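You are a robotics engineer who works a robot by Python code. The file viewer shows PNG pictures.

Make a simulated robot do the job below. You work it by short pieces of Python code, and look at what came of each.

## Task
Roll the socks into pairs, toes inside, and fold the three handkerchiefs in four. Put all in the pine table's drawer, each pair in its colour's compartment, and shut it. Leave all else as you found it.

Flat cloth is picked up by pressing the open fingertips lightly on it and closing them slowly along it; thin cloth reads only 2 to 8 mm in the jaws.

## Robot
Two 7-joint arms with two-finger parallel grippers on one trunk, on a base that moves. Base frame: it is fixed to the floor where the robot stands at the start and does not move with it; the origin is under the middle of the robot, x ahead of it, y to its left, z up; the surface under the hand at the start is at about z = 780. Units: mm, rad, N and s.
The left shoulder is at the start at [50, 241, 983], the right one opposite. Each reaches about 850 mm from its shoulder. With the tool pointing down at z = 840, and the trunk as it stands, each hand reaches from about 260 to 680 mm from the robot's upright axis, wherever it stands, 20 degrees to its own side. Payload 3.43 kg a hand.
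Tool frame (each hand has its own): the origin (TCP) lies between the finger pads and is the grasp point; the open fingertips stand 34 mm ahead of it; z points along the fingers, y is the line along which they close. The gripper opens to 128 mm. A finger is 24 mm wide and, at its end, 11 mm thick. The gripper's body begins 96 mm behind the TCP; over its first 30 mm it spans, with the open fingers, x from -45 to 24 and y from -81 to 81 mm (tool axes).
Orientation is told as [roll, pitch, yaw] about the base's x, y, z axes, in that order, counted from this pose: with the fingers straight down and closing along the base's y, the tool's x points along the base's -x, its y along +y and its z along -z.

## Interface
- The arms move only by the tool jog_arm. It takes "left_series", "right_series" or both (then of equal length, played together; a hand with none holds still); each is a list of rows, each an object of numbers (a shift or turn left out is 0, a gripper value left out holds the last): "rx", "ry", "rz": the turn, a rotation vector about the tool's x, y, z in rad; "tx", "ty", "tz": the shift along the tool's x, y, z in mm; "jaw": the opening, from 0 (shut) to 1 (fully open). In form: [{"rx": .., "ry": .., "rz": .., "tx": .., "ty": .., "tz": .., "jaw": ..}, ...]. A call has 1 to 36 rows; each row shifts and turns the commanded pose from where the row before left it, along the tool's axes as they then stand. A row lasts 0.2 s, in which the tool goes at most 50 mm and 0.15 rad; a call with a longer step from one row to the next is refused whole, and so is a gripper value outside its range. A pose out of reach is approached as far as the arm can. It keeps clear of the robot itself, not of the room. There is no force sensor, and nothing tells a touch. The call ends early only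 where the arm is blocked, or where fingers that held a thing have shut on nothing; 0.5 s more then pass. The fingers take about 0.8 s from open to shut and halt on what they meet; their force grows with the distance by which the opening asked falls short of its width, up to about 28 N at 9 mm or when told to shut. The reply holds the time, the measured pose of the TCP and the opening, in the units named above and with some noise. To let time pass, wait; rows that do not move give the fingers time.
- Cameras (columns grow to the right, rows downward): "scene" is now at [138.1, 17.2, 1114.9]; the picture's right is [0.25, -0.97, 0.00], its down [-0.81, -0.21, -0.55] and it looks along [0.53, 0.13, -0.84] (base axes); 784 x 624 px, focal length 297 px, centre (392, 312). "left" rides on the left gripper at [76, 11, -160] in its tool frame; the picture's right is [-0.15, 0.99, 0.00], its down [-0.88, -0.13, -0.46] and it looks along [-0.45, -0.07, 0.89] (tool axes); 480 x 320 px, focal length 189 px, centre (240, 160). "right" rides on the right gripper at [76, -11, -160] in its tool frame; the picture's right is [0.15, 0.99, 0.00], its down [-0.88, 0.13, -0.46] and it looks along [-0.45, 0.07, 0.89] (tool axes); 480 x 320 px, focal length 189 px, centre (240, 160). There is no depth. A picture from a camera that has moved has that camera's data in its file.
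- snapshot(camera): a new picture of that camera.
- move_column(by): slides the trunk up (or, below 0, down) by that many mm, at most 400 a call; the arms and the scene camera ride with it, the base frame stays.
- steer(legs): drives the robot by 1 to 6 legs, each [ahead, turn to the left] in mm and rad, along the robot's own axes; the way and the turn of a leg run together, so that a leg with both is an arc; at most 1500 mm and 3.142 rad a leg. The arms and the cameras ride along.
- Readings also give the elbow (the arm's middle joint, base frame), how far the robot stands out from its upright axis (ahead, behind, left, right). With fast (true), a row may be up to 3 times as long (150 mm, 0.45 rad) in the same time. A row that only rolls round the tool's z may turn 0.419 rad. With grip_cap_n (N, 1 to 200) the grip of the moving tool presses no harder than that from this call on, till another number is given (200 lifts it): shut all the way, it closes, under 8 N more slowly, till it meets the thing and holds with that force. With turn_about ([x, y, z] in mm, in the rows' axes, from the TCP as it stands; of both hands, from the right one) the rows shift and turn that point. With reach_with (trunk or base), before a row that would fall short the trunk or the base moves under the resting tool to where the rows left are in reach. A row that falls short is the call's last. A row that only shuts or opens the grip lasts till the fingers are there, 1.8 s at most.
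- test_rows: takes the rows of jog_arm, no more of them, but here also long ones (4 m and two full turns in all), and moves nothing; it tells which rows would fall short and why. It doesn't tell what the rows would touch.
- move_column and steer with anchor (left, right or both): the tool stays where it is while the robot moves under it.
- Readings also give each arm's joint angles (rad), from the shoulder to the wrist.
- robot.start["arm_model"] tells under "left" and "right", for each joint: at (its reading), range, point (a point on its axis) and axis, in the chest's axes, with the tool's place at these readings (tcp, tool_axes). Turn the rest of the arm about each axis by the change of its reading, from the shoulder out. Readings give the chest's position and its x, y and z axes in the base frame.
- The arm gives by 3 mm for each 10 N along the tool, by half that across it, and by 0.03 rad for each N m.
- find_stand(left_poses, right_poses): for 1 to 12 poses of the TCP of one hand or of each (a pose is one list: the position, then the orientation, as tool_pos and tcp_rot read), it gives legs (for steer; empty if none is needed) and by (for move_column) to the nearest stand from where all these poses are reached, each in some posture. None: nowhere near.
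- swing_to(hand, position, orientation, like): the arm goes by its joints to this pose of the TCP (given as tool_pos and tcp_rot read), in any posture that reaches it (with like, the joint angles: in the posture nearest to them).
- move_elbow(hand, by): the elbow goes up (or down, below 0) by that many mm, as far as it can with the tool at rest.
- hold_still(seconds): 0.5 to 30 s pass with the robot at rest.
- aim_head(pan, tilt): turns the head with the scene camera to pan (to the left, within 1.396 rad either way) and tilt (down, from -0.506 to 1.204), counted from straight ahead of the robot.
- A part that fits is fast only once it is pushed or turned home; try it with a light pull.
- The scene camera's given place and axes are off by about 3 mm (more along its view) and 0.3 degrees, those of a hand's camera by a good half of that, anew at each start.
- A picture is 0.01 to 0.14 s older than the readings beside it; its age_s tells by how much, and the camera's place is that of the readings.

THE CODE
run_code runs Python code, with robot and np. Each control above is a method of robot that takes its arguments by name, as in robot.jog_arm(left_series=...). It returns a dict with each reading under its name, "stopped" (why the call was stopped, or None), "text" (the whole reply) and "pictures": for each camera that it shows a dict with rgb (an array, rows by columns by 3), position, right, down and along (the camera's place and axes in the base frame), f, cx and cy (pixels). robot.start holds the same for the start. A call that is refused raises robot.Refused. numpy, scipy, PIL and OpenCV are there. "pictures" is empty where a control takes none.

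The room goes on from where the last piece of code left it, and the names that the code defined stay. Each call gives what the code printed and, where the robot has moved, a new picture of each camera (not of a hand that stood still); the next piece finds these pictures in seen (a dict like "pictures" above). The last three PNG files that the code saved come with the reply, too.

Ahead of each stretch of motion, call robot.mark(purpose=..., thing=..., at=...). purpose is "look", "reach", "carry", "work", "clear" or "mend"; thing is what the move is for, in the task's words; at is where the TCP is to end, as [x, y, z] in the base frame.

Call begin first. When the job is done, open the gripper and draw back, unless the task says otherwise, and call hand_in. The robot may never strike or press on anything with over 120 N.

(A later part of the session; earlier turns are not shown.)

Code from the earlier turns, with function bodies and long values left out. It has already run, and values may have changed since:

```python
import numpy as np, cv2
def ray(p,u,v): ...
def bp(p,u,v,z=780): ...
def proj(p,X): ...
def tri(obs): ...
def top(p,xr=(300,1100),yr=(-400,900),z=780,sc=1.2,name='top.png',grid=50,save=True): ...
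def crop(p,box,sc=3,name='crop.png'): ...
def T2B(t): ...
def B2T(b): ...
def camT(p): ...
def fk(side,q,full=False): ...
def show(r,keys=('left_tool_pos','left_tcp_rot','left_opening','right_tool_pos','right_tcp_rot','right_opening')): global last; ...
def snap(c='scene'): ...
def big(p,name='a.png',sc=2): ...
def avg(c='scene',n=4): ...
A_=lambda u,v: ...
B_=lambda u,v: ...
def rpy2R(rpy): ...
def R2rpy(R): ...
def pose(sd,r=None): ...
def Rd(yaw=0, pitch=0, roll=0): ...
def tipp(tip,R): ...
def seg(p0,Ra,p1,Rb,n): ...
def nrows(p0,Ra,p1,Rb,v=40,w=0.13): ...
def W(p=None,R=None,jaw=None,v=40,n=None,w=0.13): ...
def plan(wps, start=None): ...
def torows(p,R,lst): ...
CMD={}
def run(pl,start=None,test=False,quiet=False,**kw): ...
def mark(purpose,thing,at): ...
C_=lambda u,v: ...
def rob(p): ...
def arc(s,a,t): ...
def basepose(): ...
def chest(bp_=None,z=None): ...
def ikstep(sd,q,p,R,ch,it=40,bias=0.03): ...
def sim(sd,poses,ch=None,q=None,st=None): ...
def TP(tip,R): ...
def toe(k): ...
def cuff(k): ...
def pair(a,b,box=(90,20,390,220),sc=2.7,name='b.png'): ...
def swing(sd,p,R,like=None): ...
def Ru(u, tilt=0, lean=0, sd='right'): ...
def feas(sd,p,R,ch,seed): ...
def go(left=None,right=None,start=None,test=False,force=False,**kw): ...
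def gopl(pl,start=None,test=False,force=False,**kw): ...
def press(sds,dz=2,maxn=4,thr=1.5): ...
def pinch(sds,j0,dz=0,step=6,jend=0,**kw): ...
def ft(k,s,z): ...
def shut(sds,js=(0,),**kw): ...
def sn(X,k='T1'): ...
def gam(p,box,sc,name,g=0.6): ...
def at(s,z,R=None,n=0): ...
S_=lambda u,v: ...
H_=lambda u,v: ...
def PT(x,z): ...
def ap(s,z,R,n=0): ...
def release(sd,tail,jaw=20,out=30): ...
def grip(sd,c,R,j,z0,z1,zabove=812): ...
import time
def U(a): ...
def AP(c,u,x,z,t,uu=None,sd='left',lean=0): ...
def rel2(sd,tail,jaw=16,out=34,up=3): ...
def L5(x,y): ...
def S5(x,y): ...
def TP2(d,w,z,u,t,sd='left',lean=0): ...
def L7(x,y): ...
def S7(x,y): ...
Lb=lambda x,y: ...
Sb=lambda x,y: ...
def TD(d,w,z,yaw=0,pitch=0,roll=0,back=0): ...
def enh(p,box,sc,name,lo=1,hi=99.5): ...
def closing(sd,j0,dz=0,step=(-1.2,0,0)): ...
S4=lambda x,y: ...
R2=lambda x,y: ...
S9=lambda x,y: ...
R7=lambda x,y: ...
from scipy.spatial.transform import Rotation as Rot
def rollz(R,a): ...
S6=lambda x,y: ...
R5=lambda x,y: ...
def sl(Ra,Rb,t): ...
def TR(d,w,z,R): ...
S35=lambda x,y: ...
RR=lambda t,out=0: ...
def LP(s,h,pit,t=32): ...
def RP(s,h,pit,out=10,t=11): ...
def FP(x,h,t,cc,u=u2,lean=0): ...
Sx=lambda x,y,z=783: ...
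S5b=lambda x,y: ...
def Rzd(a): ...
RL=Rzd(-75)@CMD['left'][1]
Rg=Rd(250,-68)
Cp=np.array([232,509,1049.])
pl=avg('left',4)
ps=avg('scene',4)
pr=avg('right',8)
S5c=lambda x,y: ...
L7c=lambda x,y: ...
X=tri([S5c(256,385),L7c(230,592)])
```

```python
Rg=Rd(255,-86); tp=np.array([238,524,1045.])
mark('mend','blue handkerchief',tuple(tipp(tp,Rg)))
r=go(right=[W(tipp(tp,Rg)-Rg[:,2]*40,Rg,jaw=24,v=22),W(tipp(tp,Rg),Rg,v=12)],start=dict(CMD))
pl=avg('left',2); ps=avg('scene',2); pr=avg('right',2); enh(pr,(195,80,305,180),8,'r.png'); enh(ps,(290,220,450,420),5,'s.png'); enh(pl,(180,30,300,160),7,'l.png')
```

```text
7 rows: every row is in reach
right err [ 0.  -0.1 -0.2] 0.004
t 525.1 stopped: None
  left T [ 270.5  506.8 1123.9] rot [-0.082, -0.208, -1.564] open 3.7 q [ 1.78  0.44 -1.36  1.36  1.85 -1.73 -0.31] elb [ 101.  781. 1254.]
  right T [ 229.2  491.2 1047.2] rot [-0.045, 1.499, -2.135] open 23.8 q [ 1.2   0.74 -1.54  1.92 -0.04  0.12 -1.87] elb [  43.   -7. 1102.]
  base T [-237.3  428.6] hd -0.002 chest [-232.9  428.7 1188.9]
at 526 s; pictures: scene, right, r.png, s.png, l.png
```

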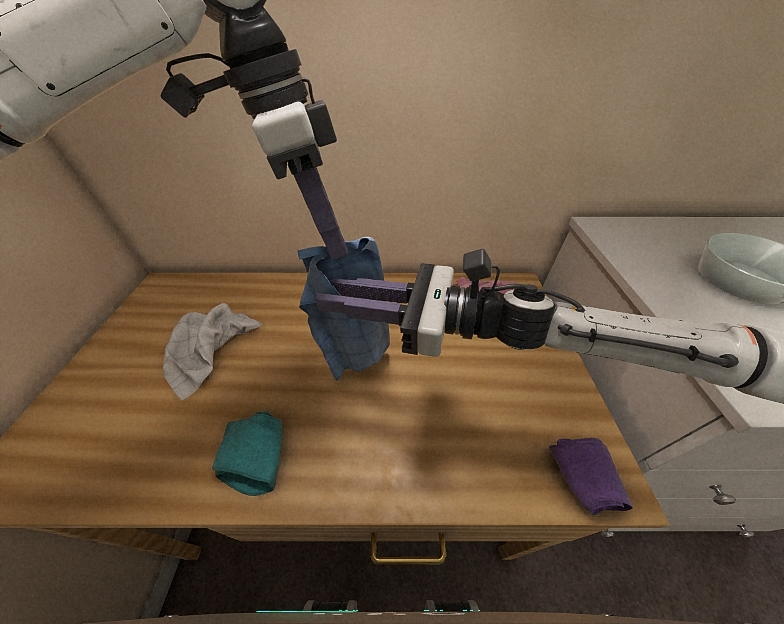

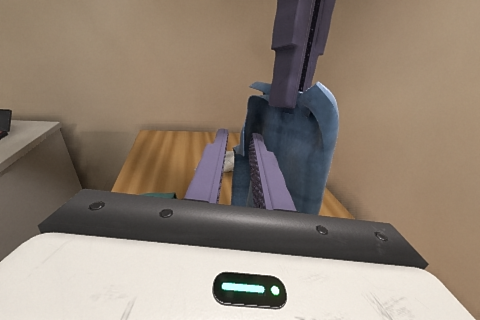

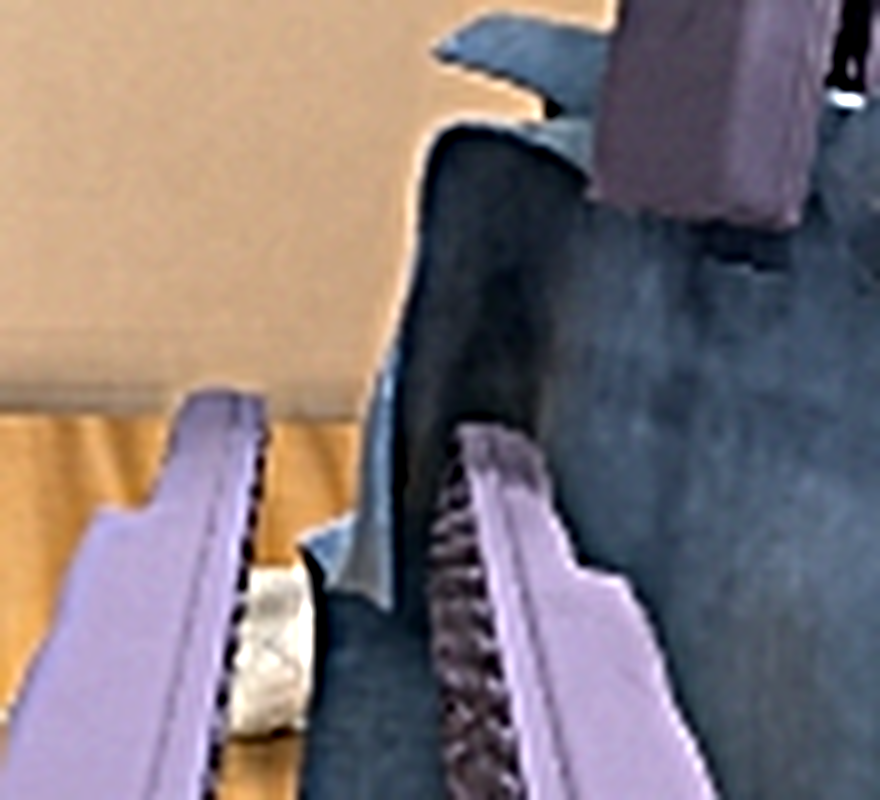

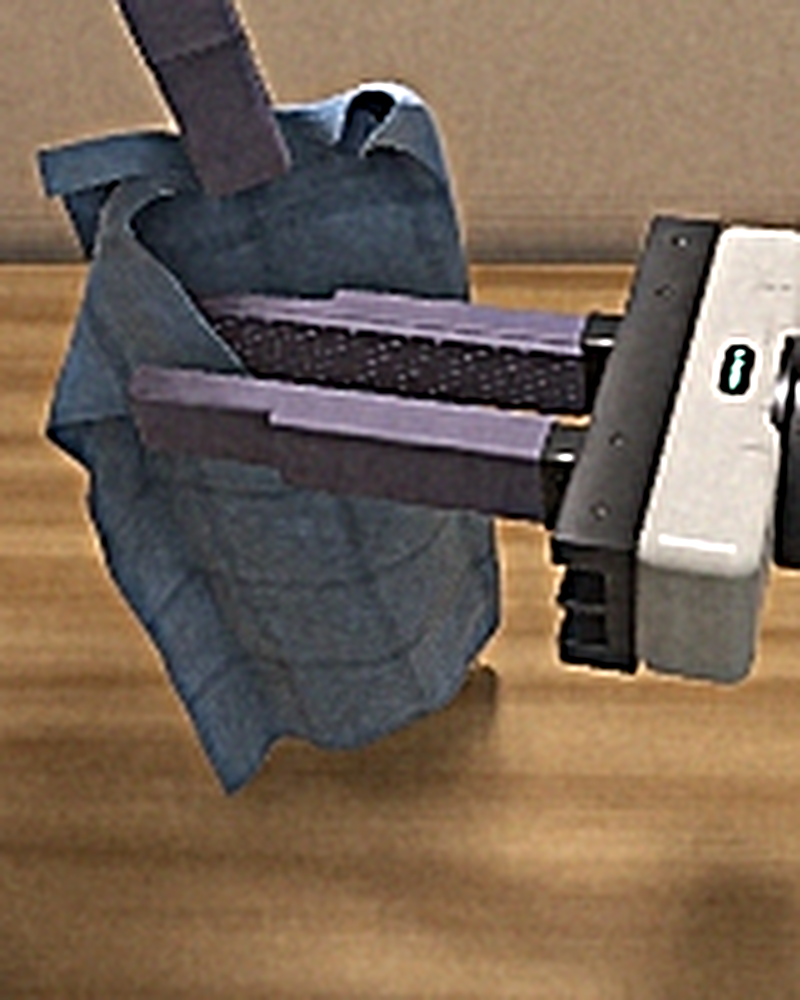

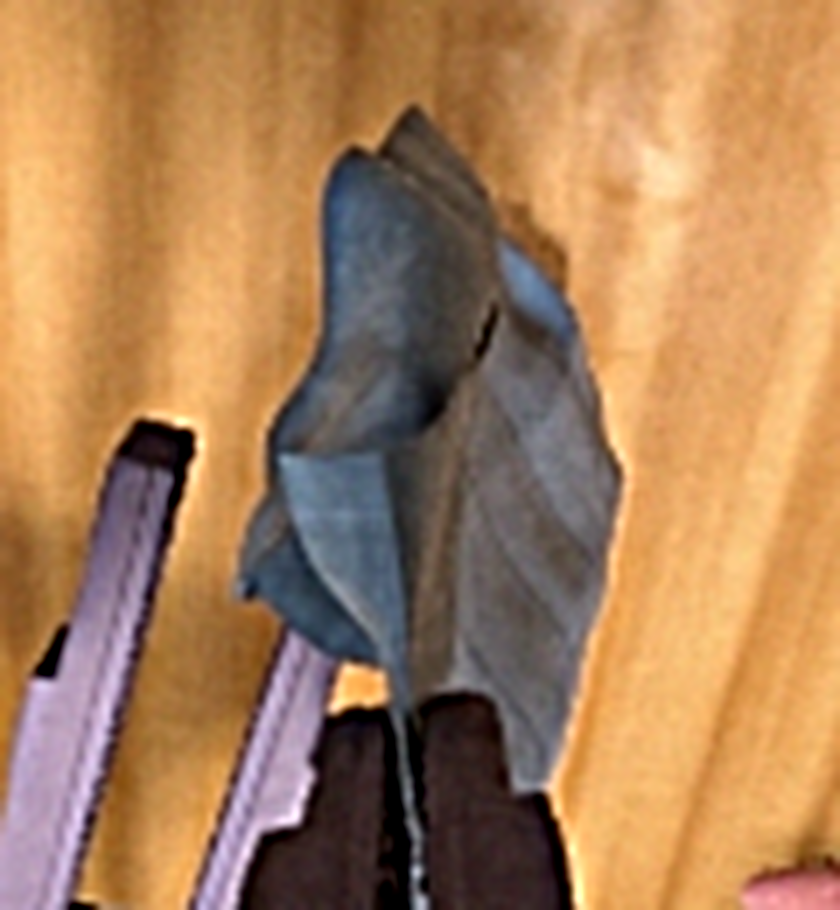

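```python
r=go(right=[W(tipp(tp+[0.5,1.2,0],Rg),Rg,jaw=10,n=1),W(tipp(tp+[1,2.4,0],Rg),Rg,jaw=0,n=1),W(tipp(tp+[2,2.4,1],Rg),Rg,jaw=0,n=1),W(tipp(tp+[3,1.2,1],Rg),Rg,jaw=0,n=1)],start=dict(CMD))
assert r['right_opening']>0.8
mark('mend','blue handkerchief',(395,506,1034))
r=go(left=[W(*TR(315,500,1083,RL),v=18),W(*TR(400,500,1000,RL),v=22)],right=[W(*TR(286,525,1039,Rg),v=18),W(*TR(371,525,956,Rg),v=22)],start=dict(CMD))
ps=avg('scene',2); enh(ps,(290,220,450,420),5,'s.png'); pl=avg('left',2); big(pl,'l.png',2)
```

```text
4 rows: every row is in reach
right err [-0.  -0.4  0.1] 0.004
t 526.6 stopped: None
  left T [ 270.5  506.6 1124. ] rot [-0.082, -0.208, -1.564] open 3.7 q [ 1.78  0.44 -1.36  1.36  1.85 -1.73 -0.31] elb [ 101.  781. 1254.]
  right T [ 232.2  492.1 1048.5] rot [-0.052, 1.499, -2.141] open 1.9 q [ 1.21  0.73 -1.54  1.92 -0.03  0.12 -1.87] elb [  44.   -6. 1103.]
  base T [-237.3  428.6] hd -0.002 chest [-233.   428.6 1188.9]
9 rows: every row is in reach
left err [ 0.3 -0.6  1.2] 0.004
right err [-0.2 -0.4  0.1] 0.004
t 529.0 stopped: None
  left T [ 401.4  506.9 1034.3] rot [-0.086, -0.206, -1.566] open 3.7 q [ 1.68  0.02 -1.46  0.4   1.73 -1.65 -0.9 ] elb [ 126.  654. 1223.]
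  right T [362.  491.9 958.5] rot [-0.052, 1.499, -2.141] open 1.9 q [ 1.13  0.41 -1.52  1.14 -0.01  0.58 -1.98] elb [  81.   80. 1065.]
  base T [-237.3  428.6] hd -0.002 chest [-233.   428.7 1188. ]
at 529 s; pictures: scene, right, left, s.png, l.png
```

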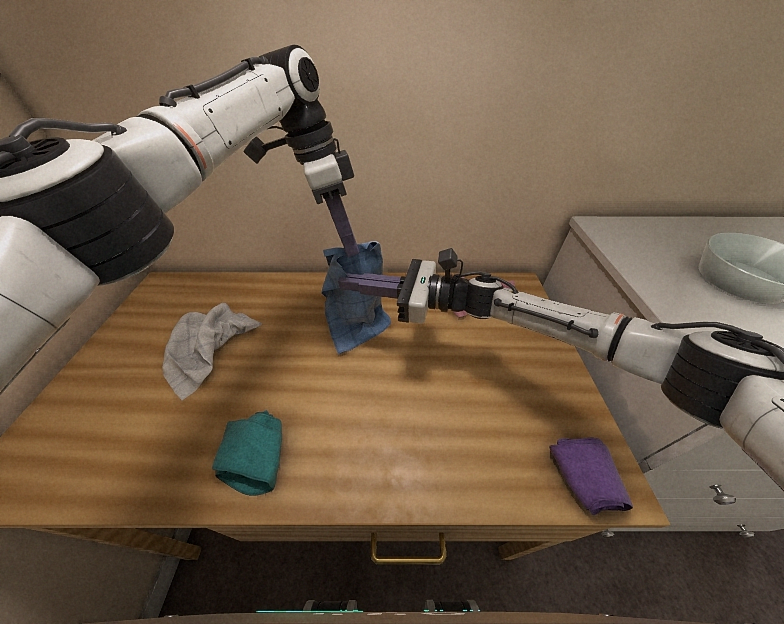

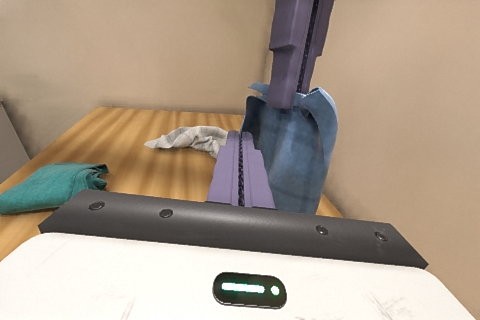

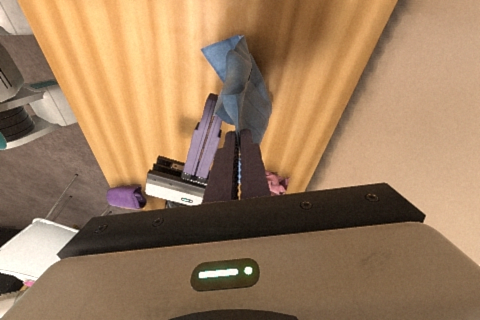

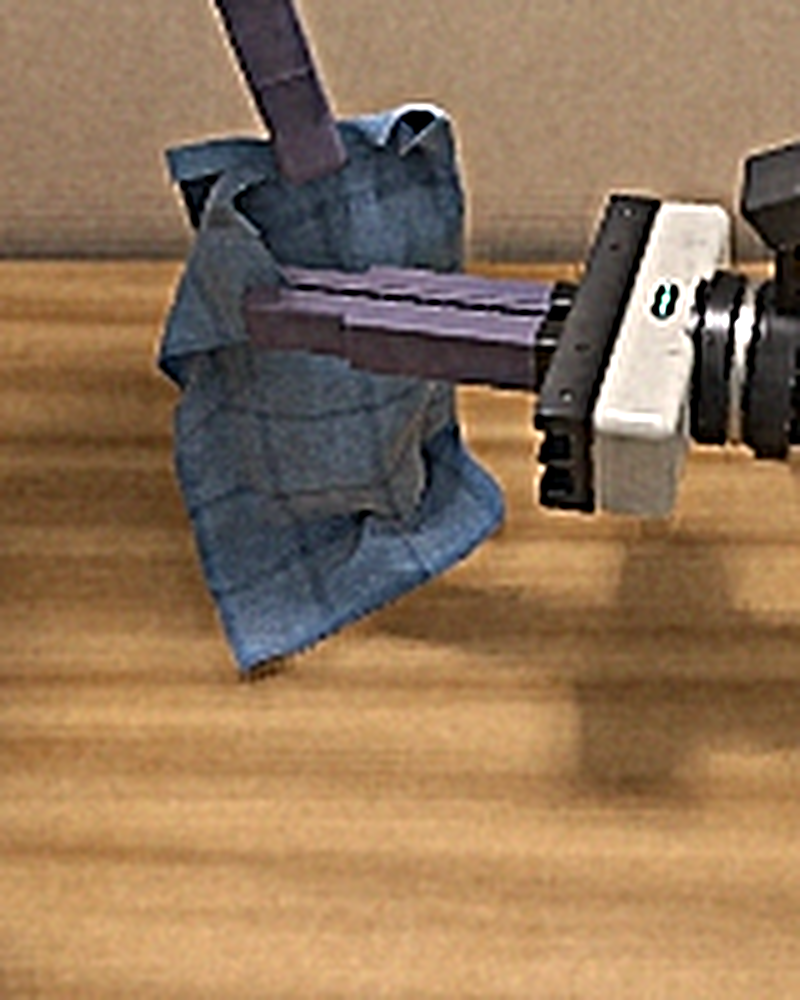

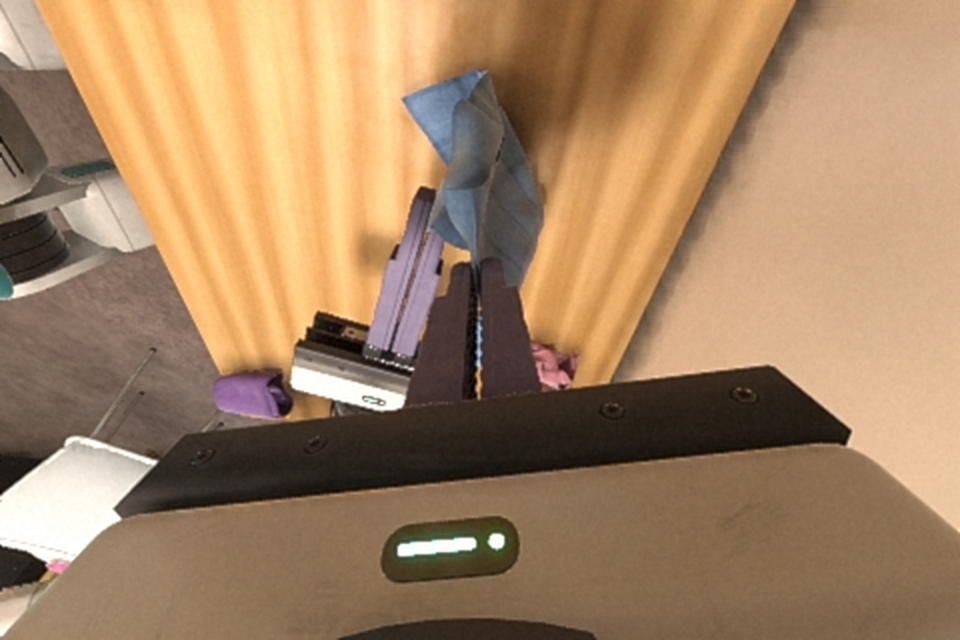

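```python
Rp=Ru(-22,2,0,'left'); Rr=Ru(70,55,0,'left')
RLm=sl(RL,Rp,0.45); print(Rot.from_matrix(Rp@RL.T).as_rotvec(degrees=True))
mark('mend','blue handkerchief',(325,548,895))
Ls=[W(*TR(400,500,1003,RL),jaw=30,n=2),W(*TR(396,506,1030,RL),n=2),W(*TR(350,560,990,RLm),jaw=36,v=35,w=0.145),W(*TR(322,552,860,Rp),v=35,w=0.145)]
Rs=[W(*TR(371,523,955,Rg),n=2),W(*TR(371,521,954,Rg),n=2),W(*TR(410,455,930,sl(Rg,Rr,0.55)),v=25),W(*TR(425,425,900,Rr),v=25)]
r=go(left=Ls,right=Rs,start=dict(CMD))
ps=avg('scene',4); enh(ps,(290,240,450,380),6,'s.png'); pl=avg('left',4); big(pl,'l.png',2); top(pl,(270,430),(460,620),783,5,'t.png',10)
```

```text
[  4.8909585   15.52159569 142.6106955 ]
22 rows: every row is in reach
left err [-0.7 -0.6  1.5] 0.002
right err [-0.2 -0.4 -0.1] 0.006
t 534.1 stopped: None
  left T [320.2 551.8 895.5] rot [-0.037, 0.0, 0.93] open 35.7 q [ 1.53  0.41 -1.7   1.29  1.56 -1.39  2.08] elb [ 110.  773. 1176.]
  right T [415.2 398.4 919.4] rot [-0.958, 0.005, 2.538] open 1.9 q [ 1.66  0.32 -2.32  1.03  0.2   0.58 -0.09] elb [ 115.  101. 1203.]
  base T [-237.3  428.6] hd -0.002 chest [-233.1  428.6 1190.2]
at 534 s; pictures: scene, right, left, s.png, l.png, t.png
```

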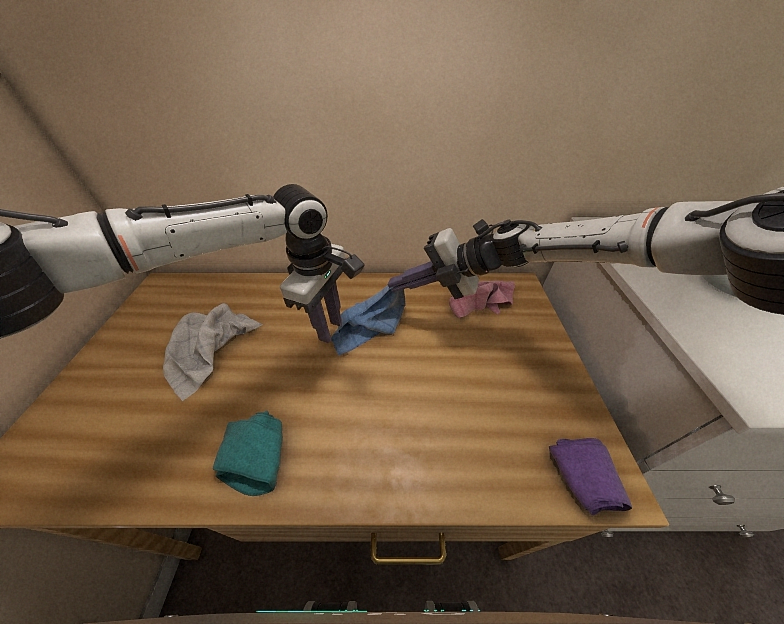

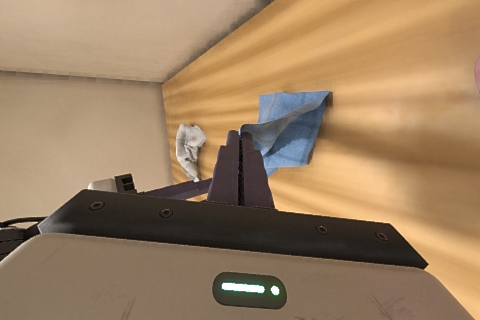

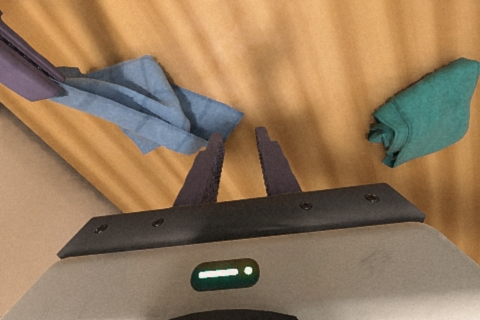

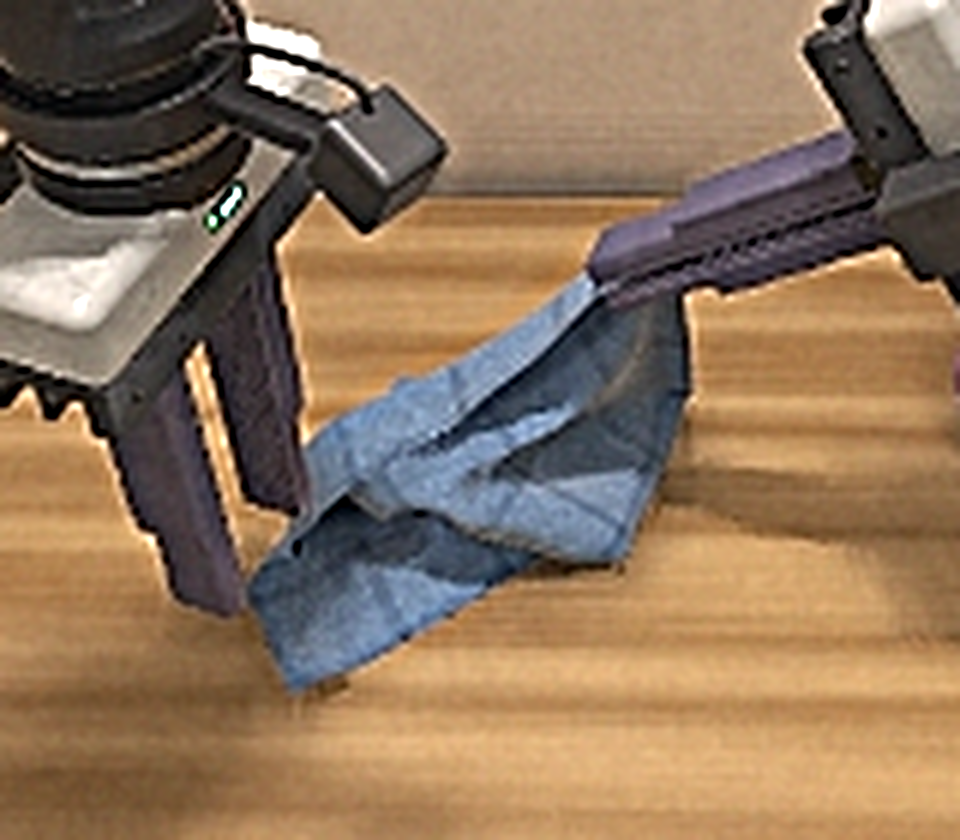

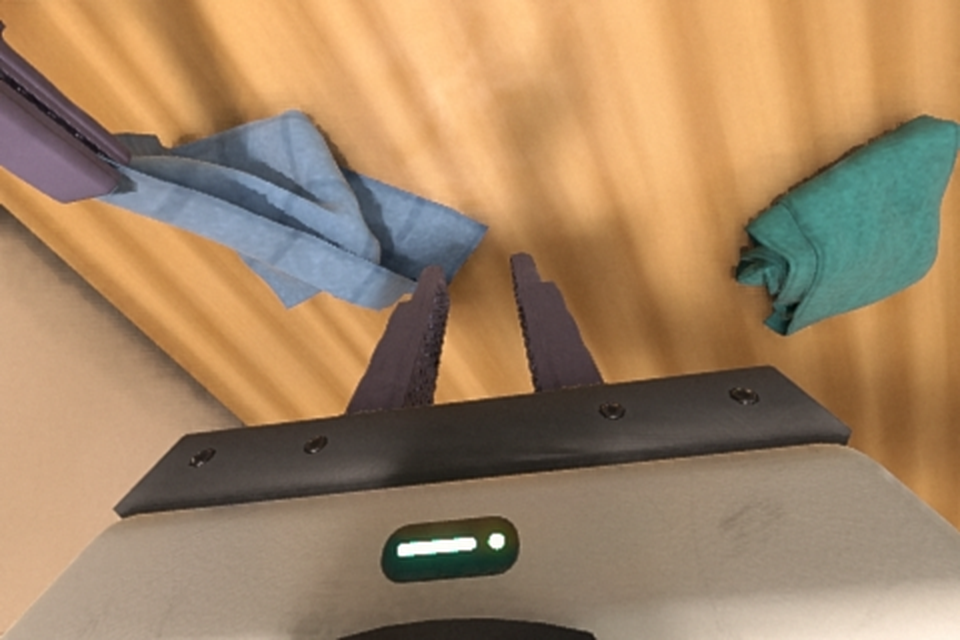

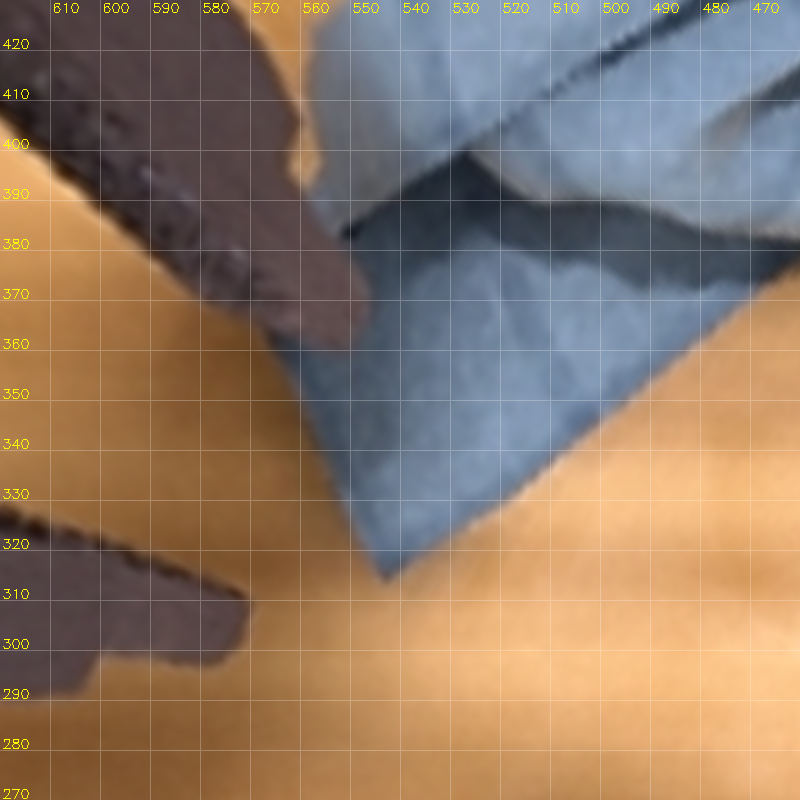

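```python
def pinch(sd,cc,u,j,tilt,cam,z=778.8,above=10,shift=-1.2,lean=0,other=None,nst=None):
    R=Ru(u,tilt,lean,cam); cc=np.array(cc,float)
    P=lambda x,zz: TR(*(cc+U(u)*x),zz,R)
    n=nst or int(np.ceil(j/8))
    js=[j]+list(np.linspace(j,0,n+1)[1:])+[0,0]
    ws=[W(*P(0,z+above+3),jaw=j,v=25),W(*P(0,z),v=8)]+[W(*P(shift*(i+1),z-0.2),jaw=jj,n=1) for i,jj in enumerate(js)]
    return go(**{sd:ws},start=dict(CMD))
mark('mend','blue handkerchief',(333,538,813))
r=pinch('left',(337,537),-15,31,1.5,'left',shift=-1.1)
pl=avg('left',4); enh(pl,(160,70,320,190),6,'l.png')
```

```text
12 rows: every row is in reach
left err [ 0.3 -1.1  2.8] 0.004
t 537.0 stopped: None
  left T [329.  538.1 815.4] rot [-0.028, 0.0, 1.056] open 0.0 q [ 1.38  0.3  -1.72  1.11  1.48 -1.29  2.15] elb [ 114.  741. 1131.]
  right T [416.4 398.3 920.1] rot [-0.956, 0.0, 2.538] open 1.9 q [ 1.66  0.32 -2.32  1.02  0.2   0.59 -0.09] elb [ 115.  103. 1203.]
  base T [-237.3  428.6] hd -0.002 chest [-233.2  428.6 1190.2]
at 537 s; pictures: scene, left, l.png
```

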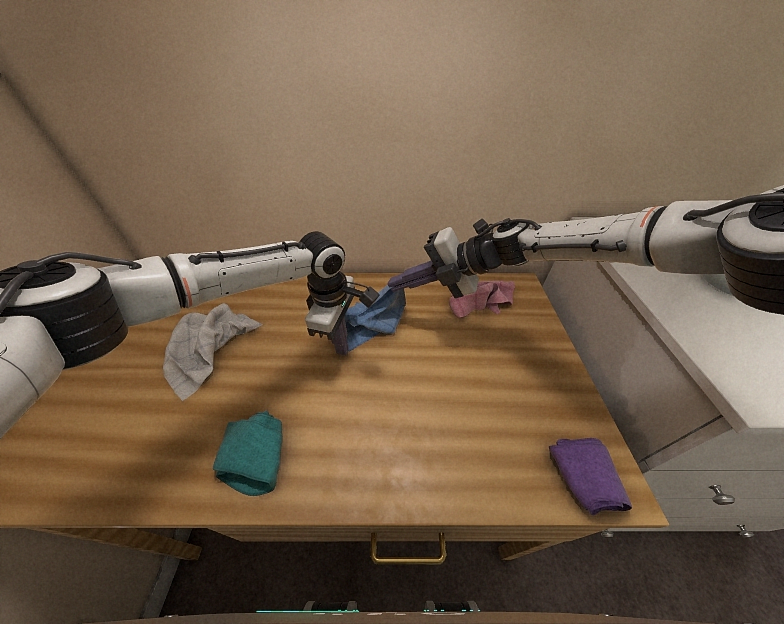

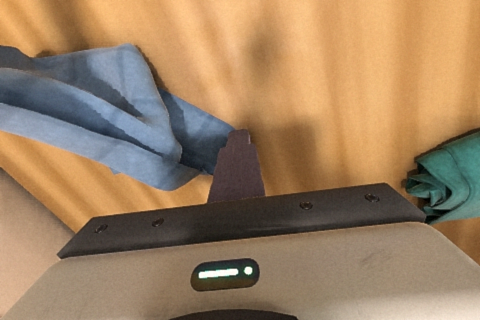

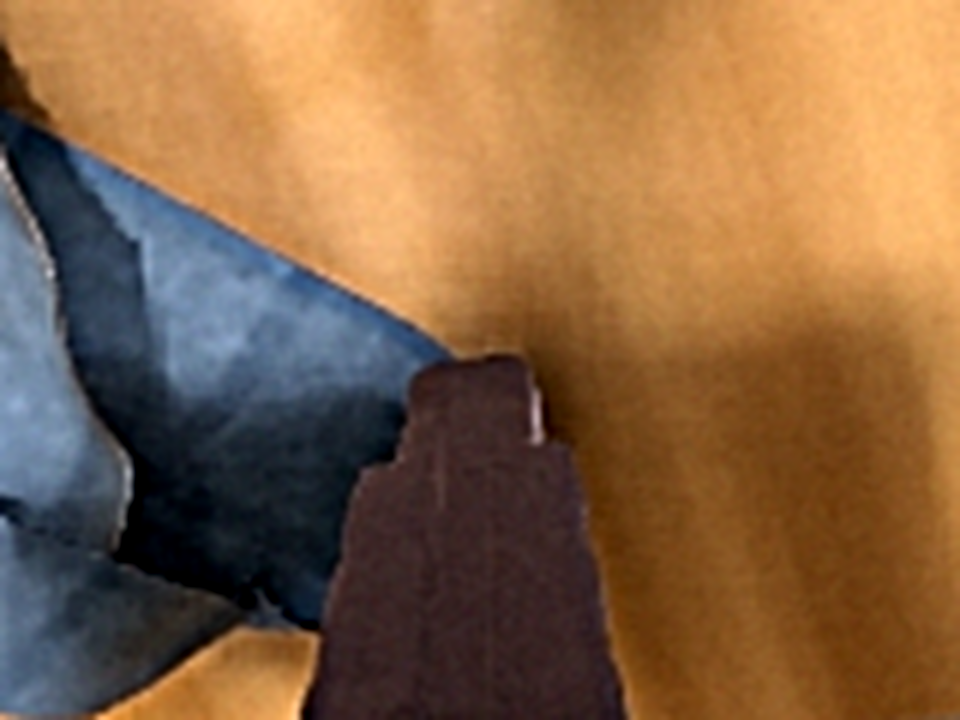

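```python
R=Ru(-15,2.5,0,'left')
mark('mend','blue handkerchief',(331,538,830))
r=go(left=[W(*TR(329.5,539,789,R),n=1),W(*TR(330,539,797,R),jaw=44,n=3)],start=dict(CMD))
pl=avg('left',4); top(pl,(280,410),(470,600),782,6,'t.png',10)
```

```text
4 rows: every row is in reach
left err [-0.6 -0.5  1.5] 0.005
t 538.1 stopped: None
  left T [328.  538.9 832.5] rot [-0.042, -0.005, 1.054] open 44.4 q [ 1.43  0.33 -1.74  1.17  1.5  -1.29  2.19] elb [ 115.  749. 1144.]
  right T [416.5 398.2 920. ] rot [-0.956, 0.0, 2.538] open 1.9 q [ 1.66  0.32 -2.32  1.02  0.2   0.59 -0.08] elb [ 114.  103. 1203.]
  base T [-237.3  428.6] hd -0.002 chest [-233.   428.6 1188.6]
at 538 s; pictures: scene, left, t.png
```

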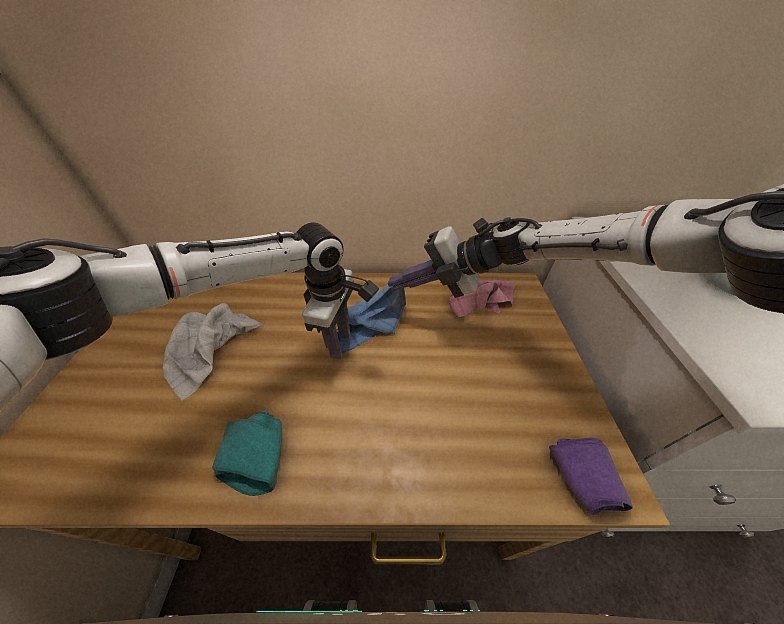

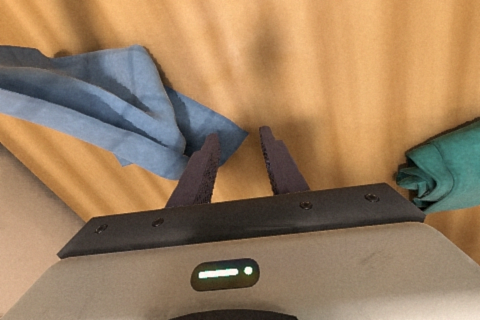

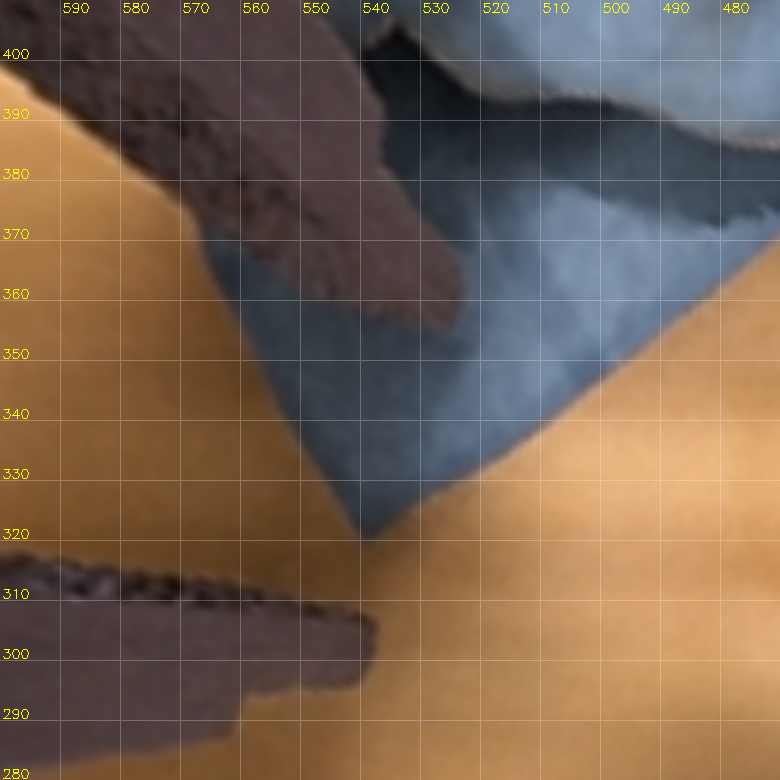

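```python
print(Ru(-13,1,20,'left')[:,2])
ln=20 if Ru(-13,1,20,'left')[1,2]<0 else -20
mark('mend','blue handkerchief',(333,540,815))
r=pinch('left',(336.8,528),-13,42,1,'left',z=782,above=8,shift=-1.1,lean=ln)
pl=avg('left',4); enh(pl,(160,70,320,190),6,'l.png')
```

```text
[ 0.09393118  0.3292775  -0.9395495 ]
14 rows: every row is in reach
left err [ 0.3 -1.5  3.3] 0.005
t 541.2 stopped: None
  left T [329.5 540.2 817. ] rot [-0.021, 0.346, 1.089] open 2.0 q [ 1.28  0.43 -1.55  1.05  1.72 -1.21  1.9 ] elb [  97.  778. 1107.]
  right T [416.3 398.4 920.2] rot [-0.956, 0.0, 2.538] open 1.9 q [ 1.66  0.32 -2.32  1.02  0.2   0.59 -0.08] elb [ 114.  103. 1202.]
  base T [-237.3  428.6] hd -0.002 chest [-233.3  428.6 1188.6]
at 541 s; pictures: scene, left, l.png
```

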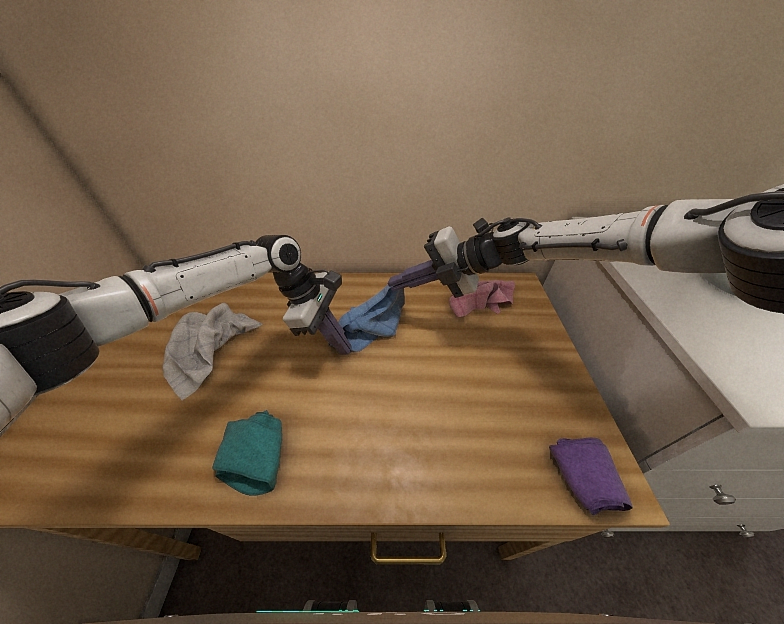

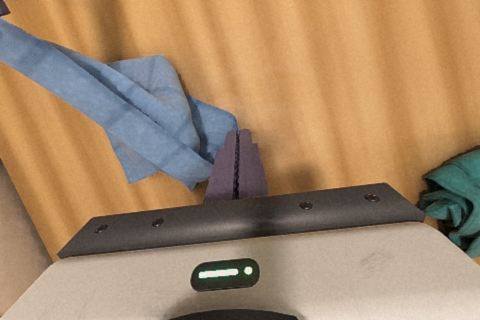

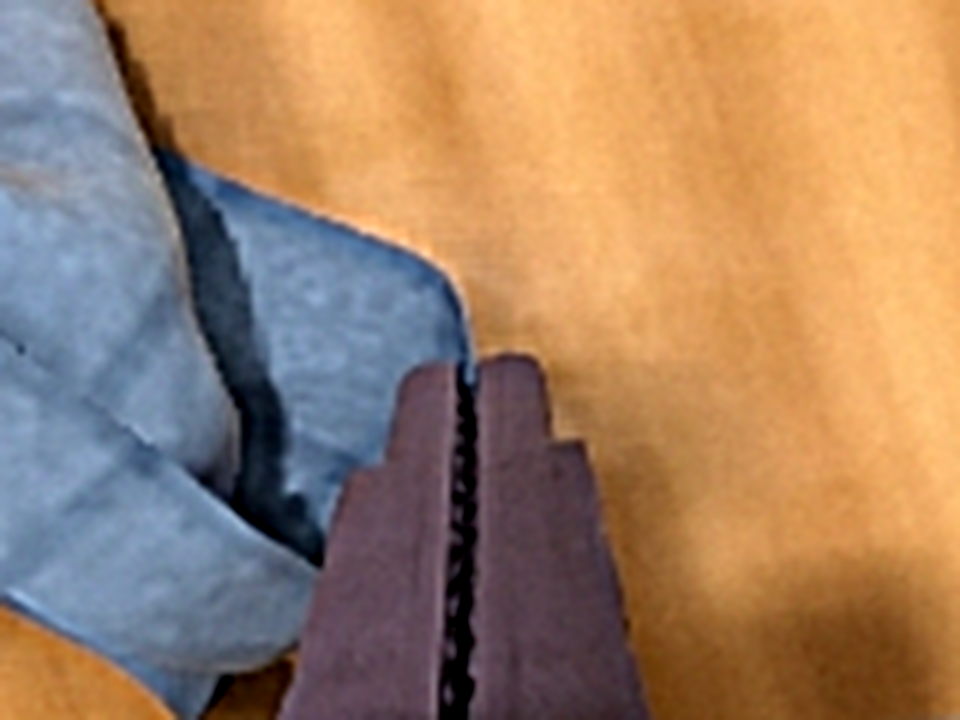

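```python
def Rl_(u,t,inw):   # left hand, camera on the right of u; inw>0: fingers lean to the left of u
    R=Ru(u,t,inw,'left'); return R
print(Rl_(180,0,25)[:,2], Rl_(180,0,25)[:,0])
Rr0=Ru(75,58,0,'left'); a=60 if rollz(Rr0,60)[2,0]<0 else -60; Rrh=rollz(Rr0,a); print(a,Rrh.round(2))
Ls=[W(*TR(325,535,830,Ru(-30,0,-12,'left')),v=20),W(*TR(290,560,960,Ru(-100,0,5,'left')),v=30,w=0.145),W(*TR(220,586,1110,Rl_(180,-5,22)),v=30,w=0.145)]
Rs=[W(*TR(410,410,925,Rr),v=20),W(*TR(330,365,1020,sl(Rr,Rrh,0.5)),v=30),W(*TR(220,346,1118,Rrh),v=30)]
go(left=Ls,right=Rs,start=dict(CMD),test=True)
```

```text
[-5.55111512e-17 -4.22618262e-01 -9.06307787e-01] [ 1.66533454e-16  9.06307787e-01 -4.22618262e-01]
60 [[ 0.36 -0.91  0.22]
 [-0.57 -0.03  0.82]
 [-0.73 -0.42 -0.53]]
22 rows: every row is in reach
at 541 s; pictures: scene
```

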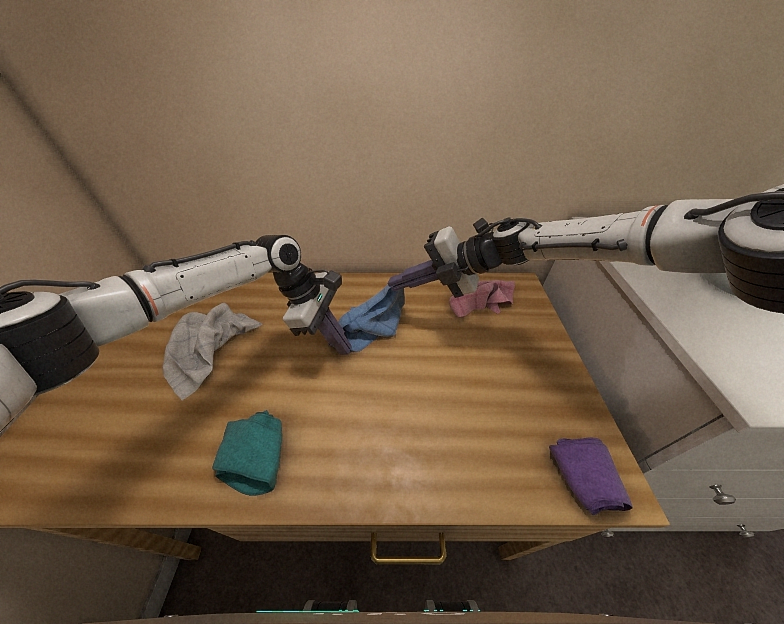

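```python
mark('mend','blue handkerchief',(220,467,1140))
r=go(left=Ls,right=Rs,start=dict(CMD))
time.sleep(0.8)
ps=avg('scene',4); enh(ps,(230,190,530,430),3.5,'s.png'); pl=avg('left',2); pr=avg('right',2)
```

```text
22 rows: every row is in reach
left err [-0.4 -1.5  1.7] 0.006
right err [ 0.7 -0.3  0.8] 0.004
t 546.1 stopped: None
  left T [ 216.7  597.2 1143.1] rot [0.084, -0.379, -1.826] open 2.0 q [ 1.76  0.88 -1.25  1.77  1.94 -1.63 -0.56] elb [  26.  896. 1234.]
  right T [ 213.3  317.9 1136.8] rot [-0.669, -0.825, 1.878] open 1.9 q [ 2.31  1.08 -2.21  2.02 -0.52  0.65  1.71] elb [ -58.  -78. 1289.]
  base T [-237.3  428.6] hd -0.002 chest [-232.9  428.6 1188.7]
at 548 s; pictures: scene, right, left, s.png
```

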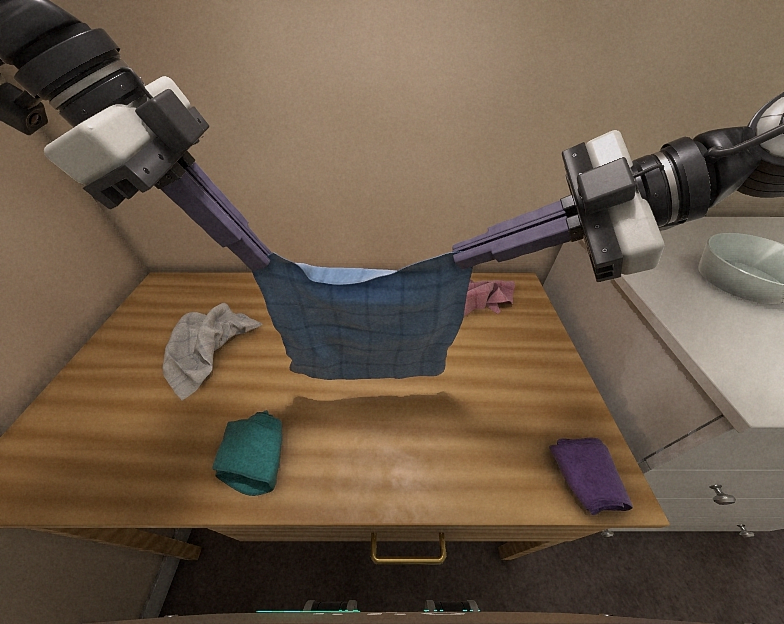

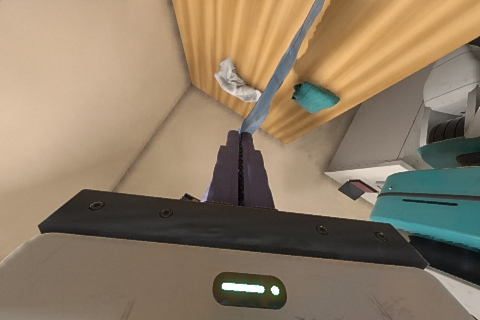

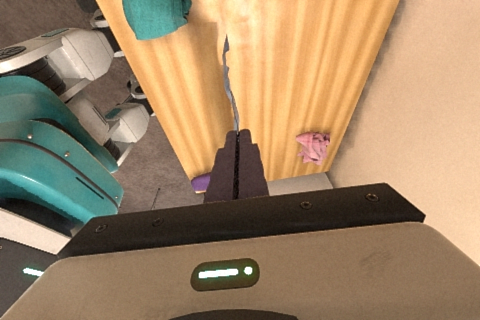

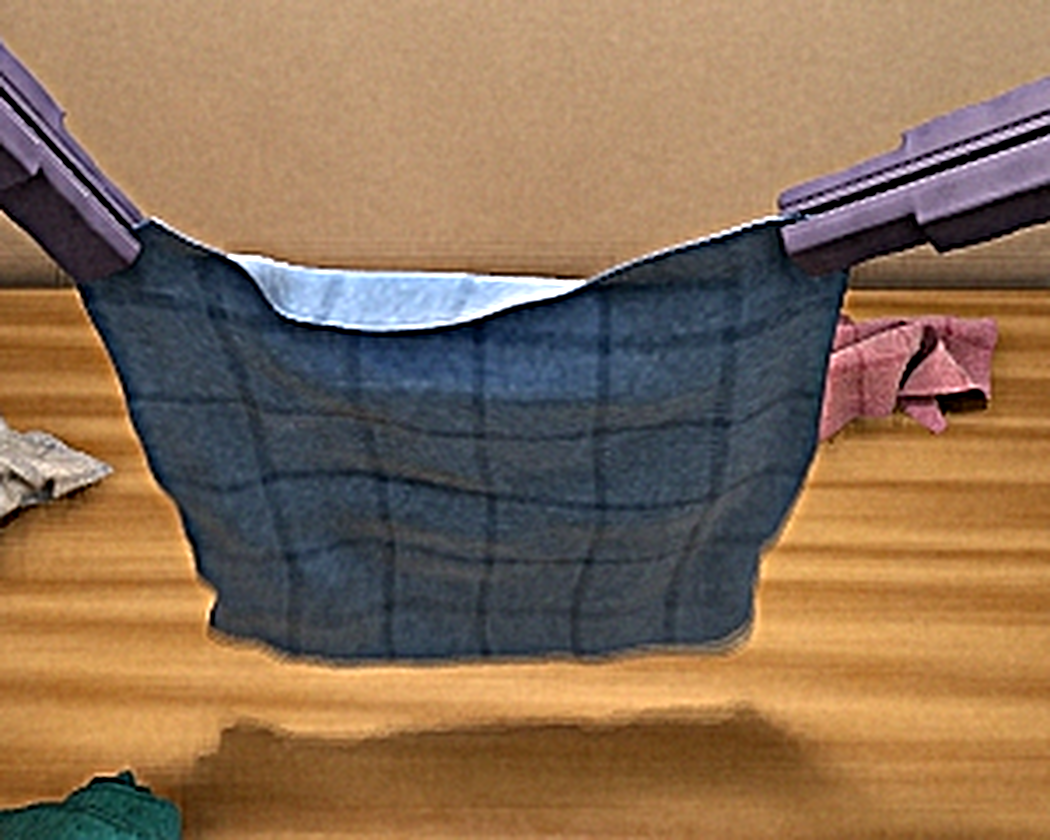

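```python
S35=lambda x,y:(ps,230+x/3.5,190+y/3.5)
def bpd(p,u,v,d):
    a=bp(p,u,v,800.); c=np.array(p['position']); return c+(a-c)*(d-c[0])/(a[0]-c[0])
print(tri([S35(210,628),(pl,226,35)]))
for xy in [(210,628),(330,665),(480,660),(600,657),(750,645),(148,218),(778,215),(85,283),(848,268),(130,400),(820,398),(400,335)]: print(xy,bpd(*S35(*xy),222).round())
enh(pl,(190,10,290,150),7,'l.png')
```

```text
(array([231.86314005, 619.88208019, 856.78543501]), [array([-0.1,  0.1]), array([0.1, 0.2])])
(210, 628) [222. 614. 872.]
(330, 665) [222. 557. 835.]
(480, 660) [222. 474. 840.]
(600, 657) [222. 409. 843.]
(750, 645) [222. 328. 854.]
(148, 218) [ 222.  572. 1127.]
(778, 215) [ 222.  353. 1128.]
(85, 283) [ 222.  604. 1099.]
(848, 268) [ 222.  324. 1105.]
(130, 400) [ 222.  605. 1039.]
(820, 398) [ 222.  323. 1039.]
(400, 335) [ 222.  491. 1073.]
at 548 s; pictures: l.png
```

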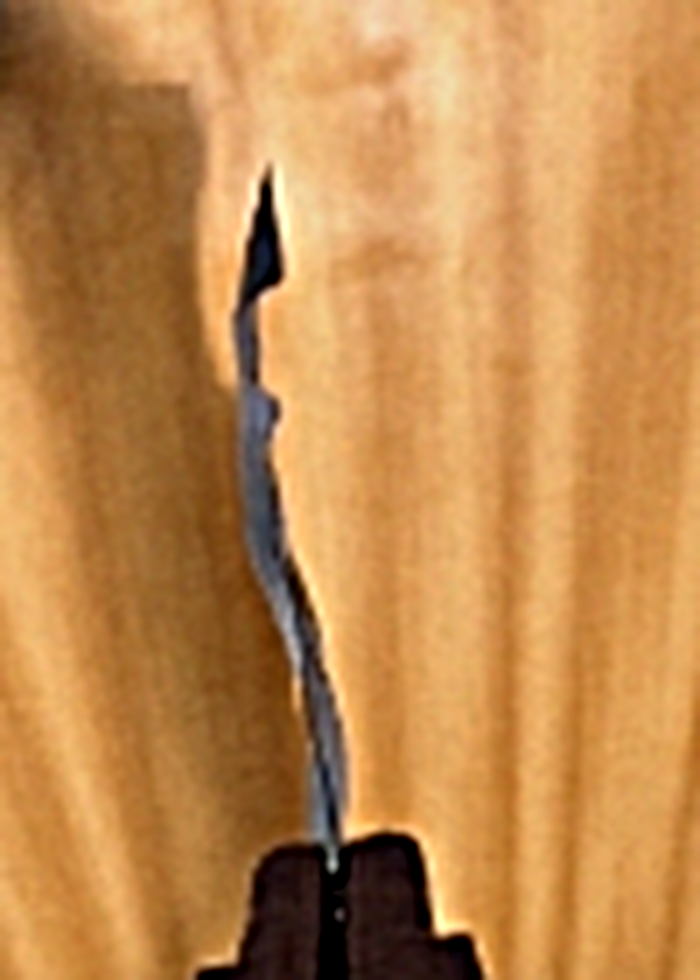

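```python
RLh=Rl_(180,-3,22); RRh=lambda az,t=58,a=60: rollz(Ru(az,t,0,'left'),a)
Ls=[W(*TR(70,578,1102,RLh),v=22),W(*TR(35,578,1096,RLh),v=10),W(*TR(60,578,1072,RLh),v=13),W(*TR(140,578,1005,RLh),v=20)]
Rs=[W(*TR(70,328,1110,RRh(90)),v=22),W(*TR(35,328,1104,RRh(92)),v=10),W(*TR(60,328,1080,RRh(92)),v=13),W(*TR(140,328,1013,RRh(88)),v=20)]
mark('mend','blue handkerchief',(140,453,1035))
r=go(left=Ls,right=Rs,start=dict(CMD))
ps=avg('scene',4); enh(ps,(220,290,540,530),3.3,'s.png')
```

```text
20 rows: every row is in reach
left err [-0.3 -0.9  1.8] 0.005
right err [ 0.5 -0.3 -0. ] 0.002
t 552.8 stopped: None
  left T [ 137.9  589.9 1038.3] rot [0.054, -0.379, -1.827] open 2.0 q [ 1.6   1.09 -1.35  2.19  1.84 -1.4  -0.44] elb [ -19.  934. 1197.]
  right T [ 139.5  298.8 1031. ] rot [-0.677, -0.826, 2.108] open 1.9 q [ 2.    1.26 -2.17  2.13 -0.58  0.72  1.35] elb [ -80. -103. 1224.]
  base T [-237.3  428.6] hd -0.002 chest [-233.   428.5 1188.2]
at 553 s; pictures: scene, right, left, s.png
```

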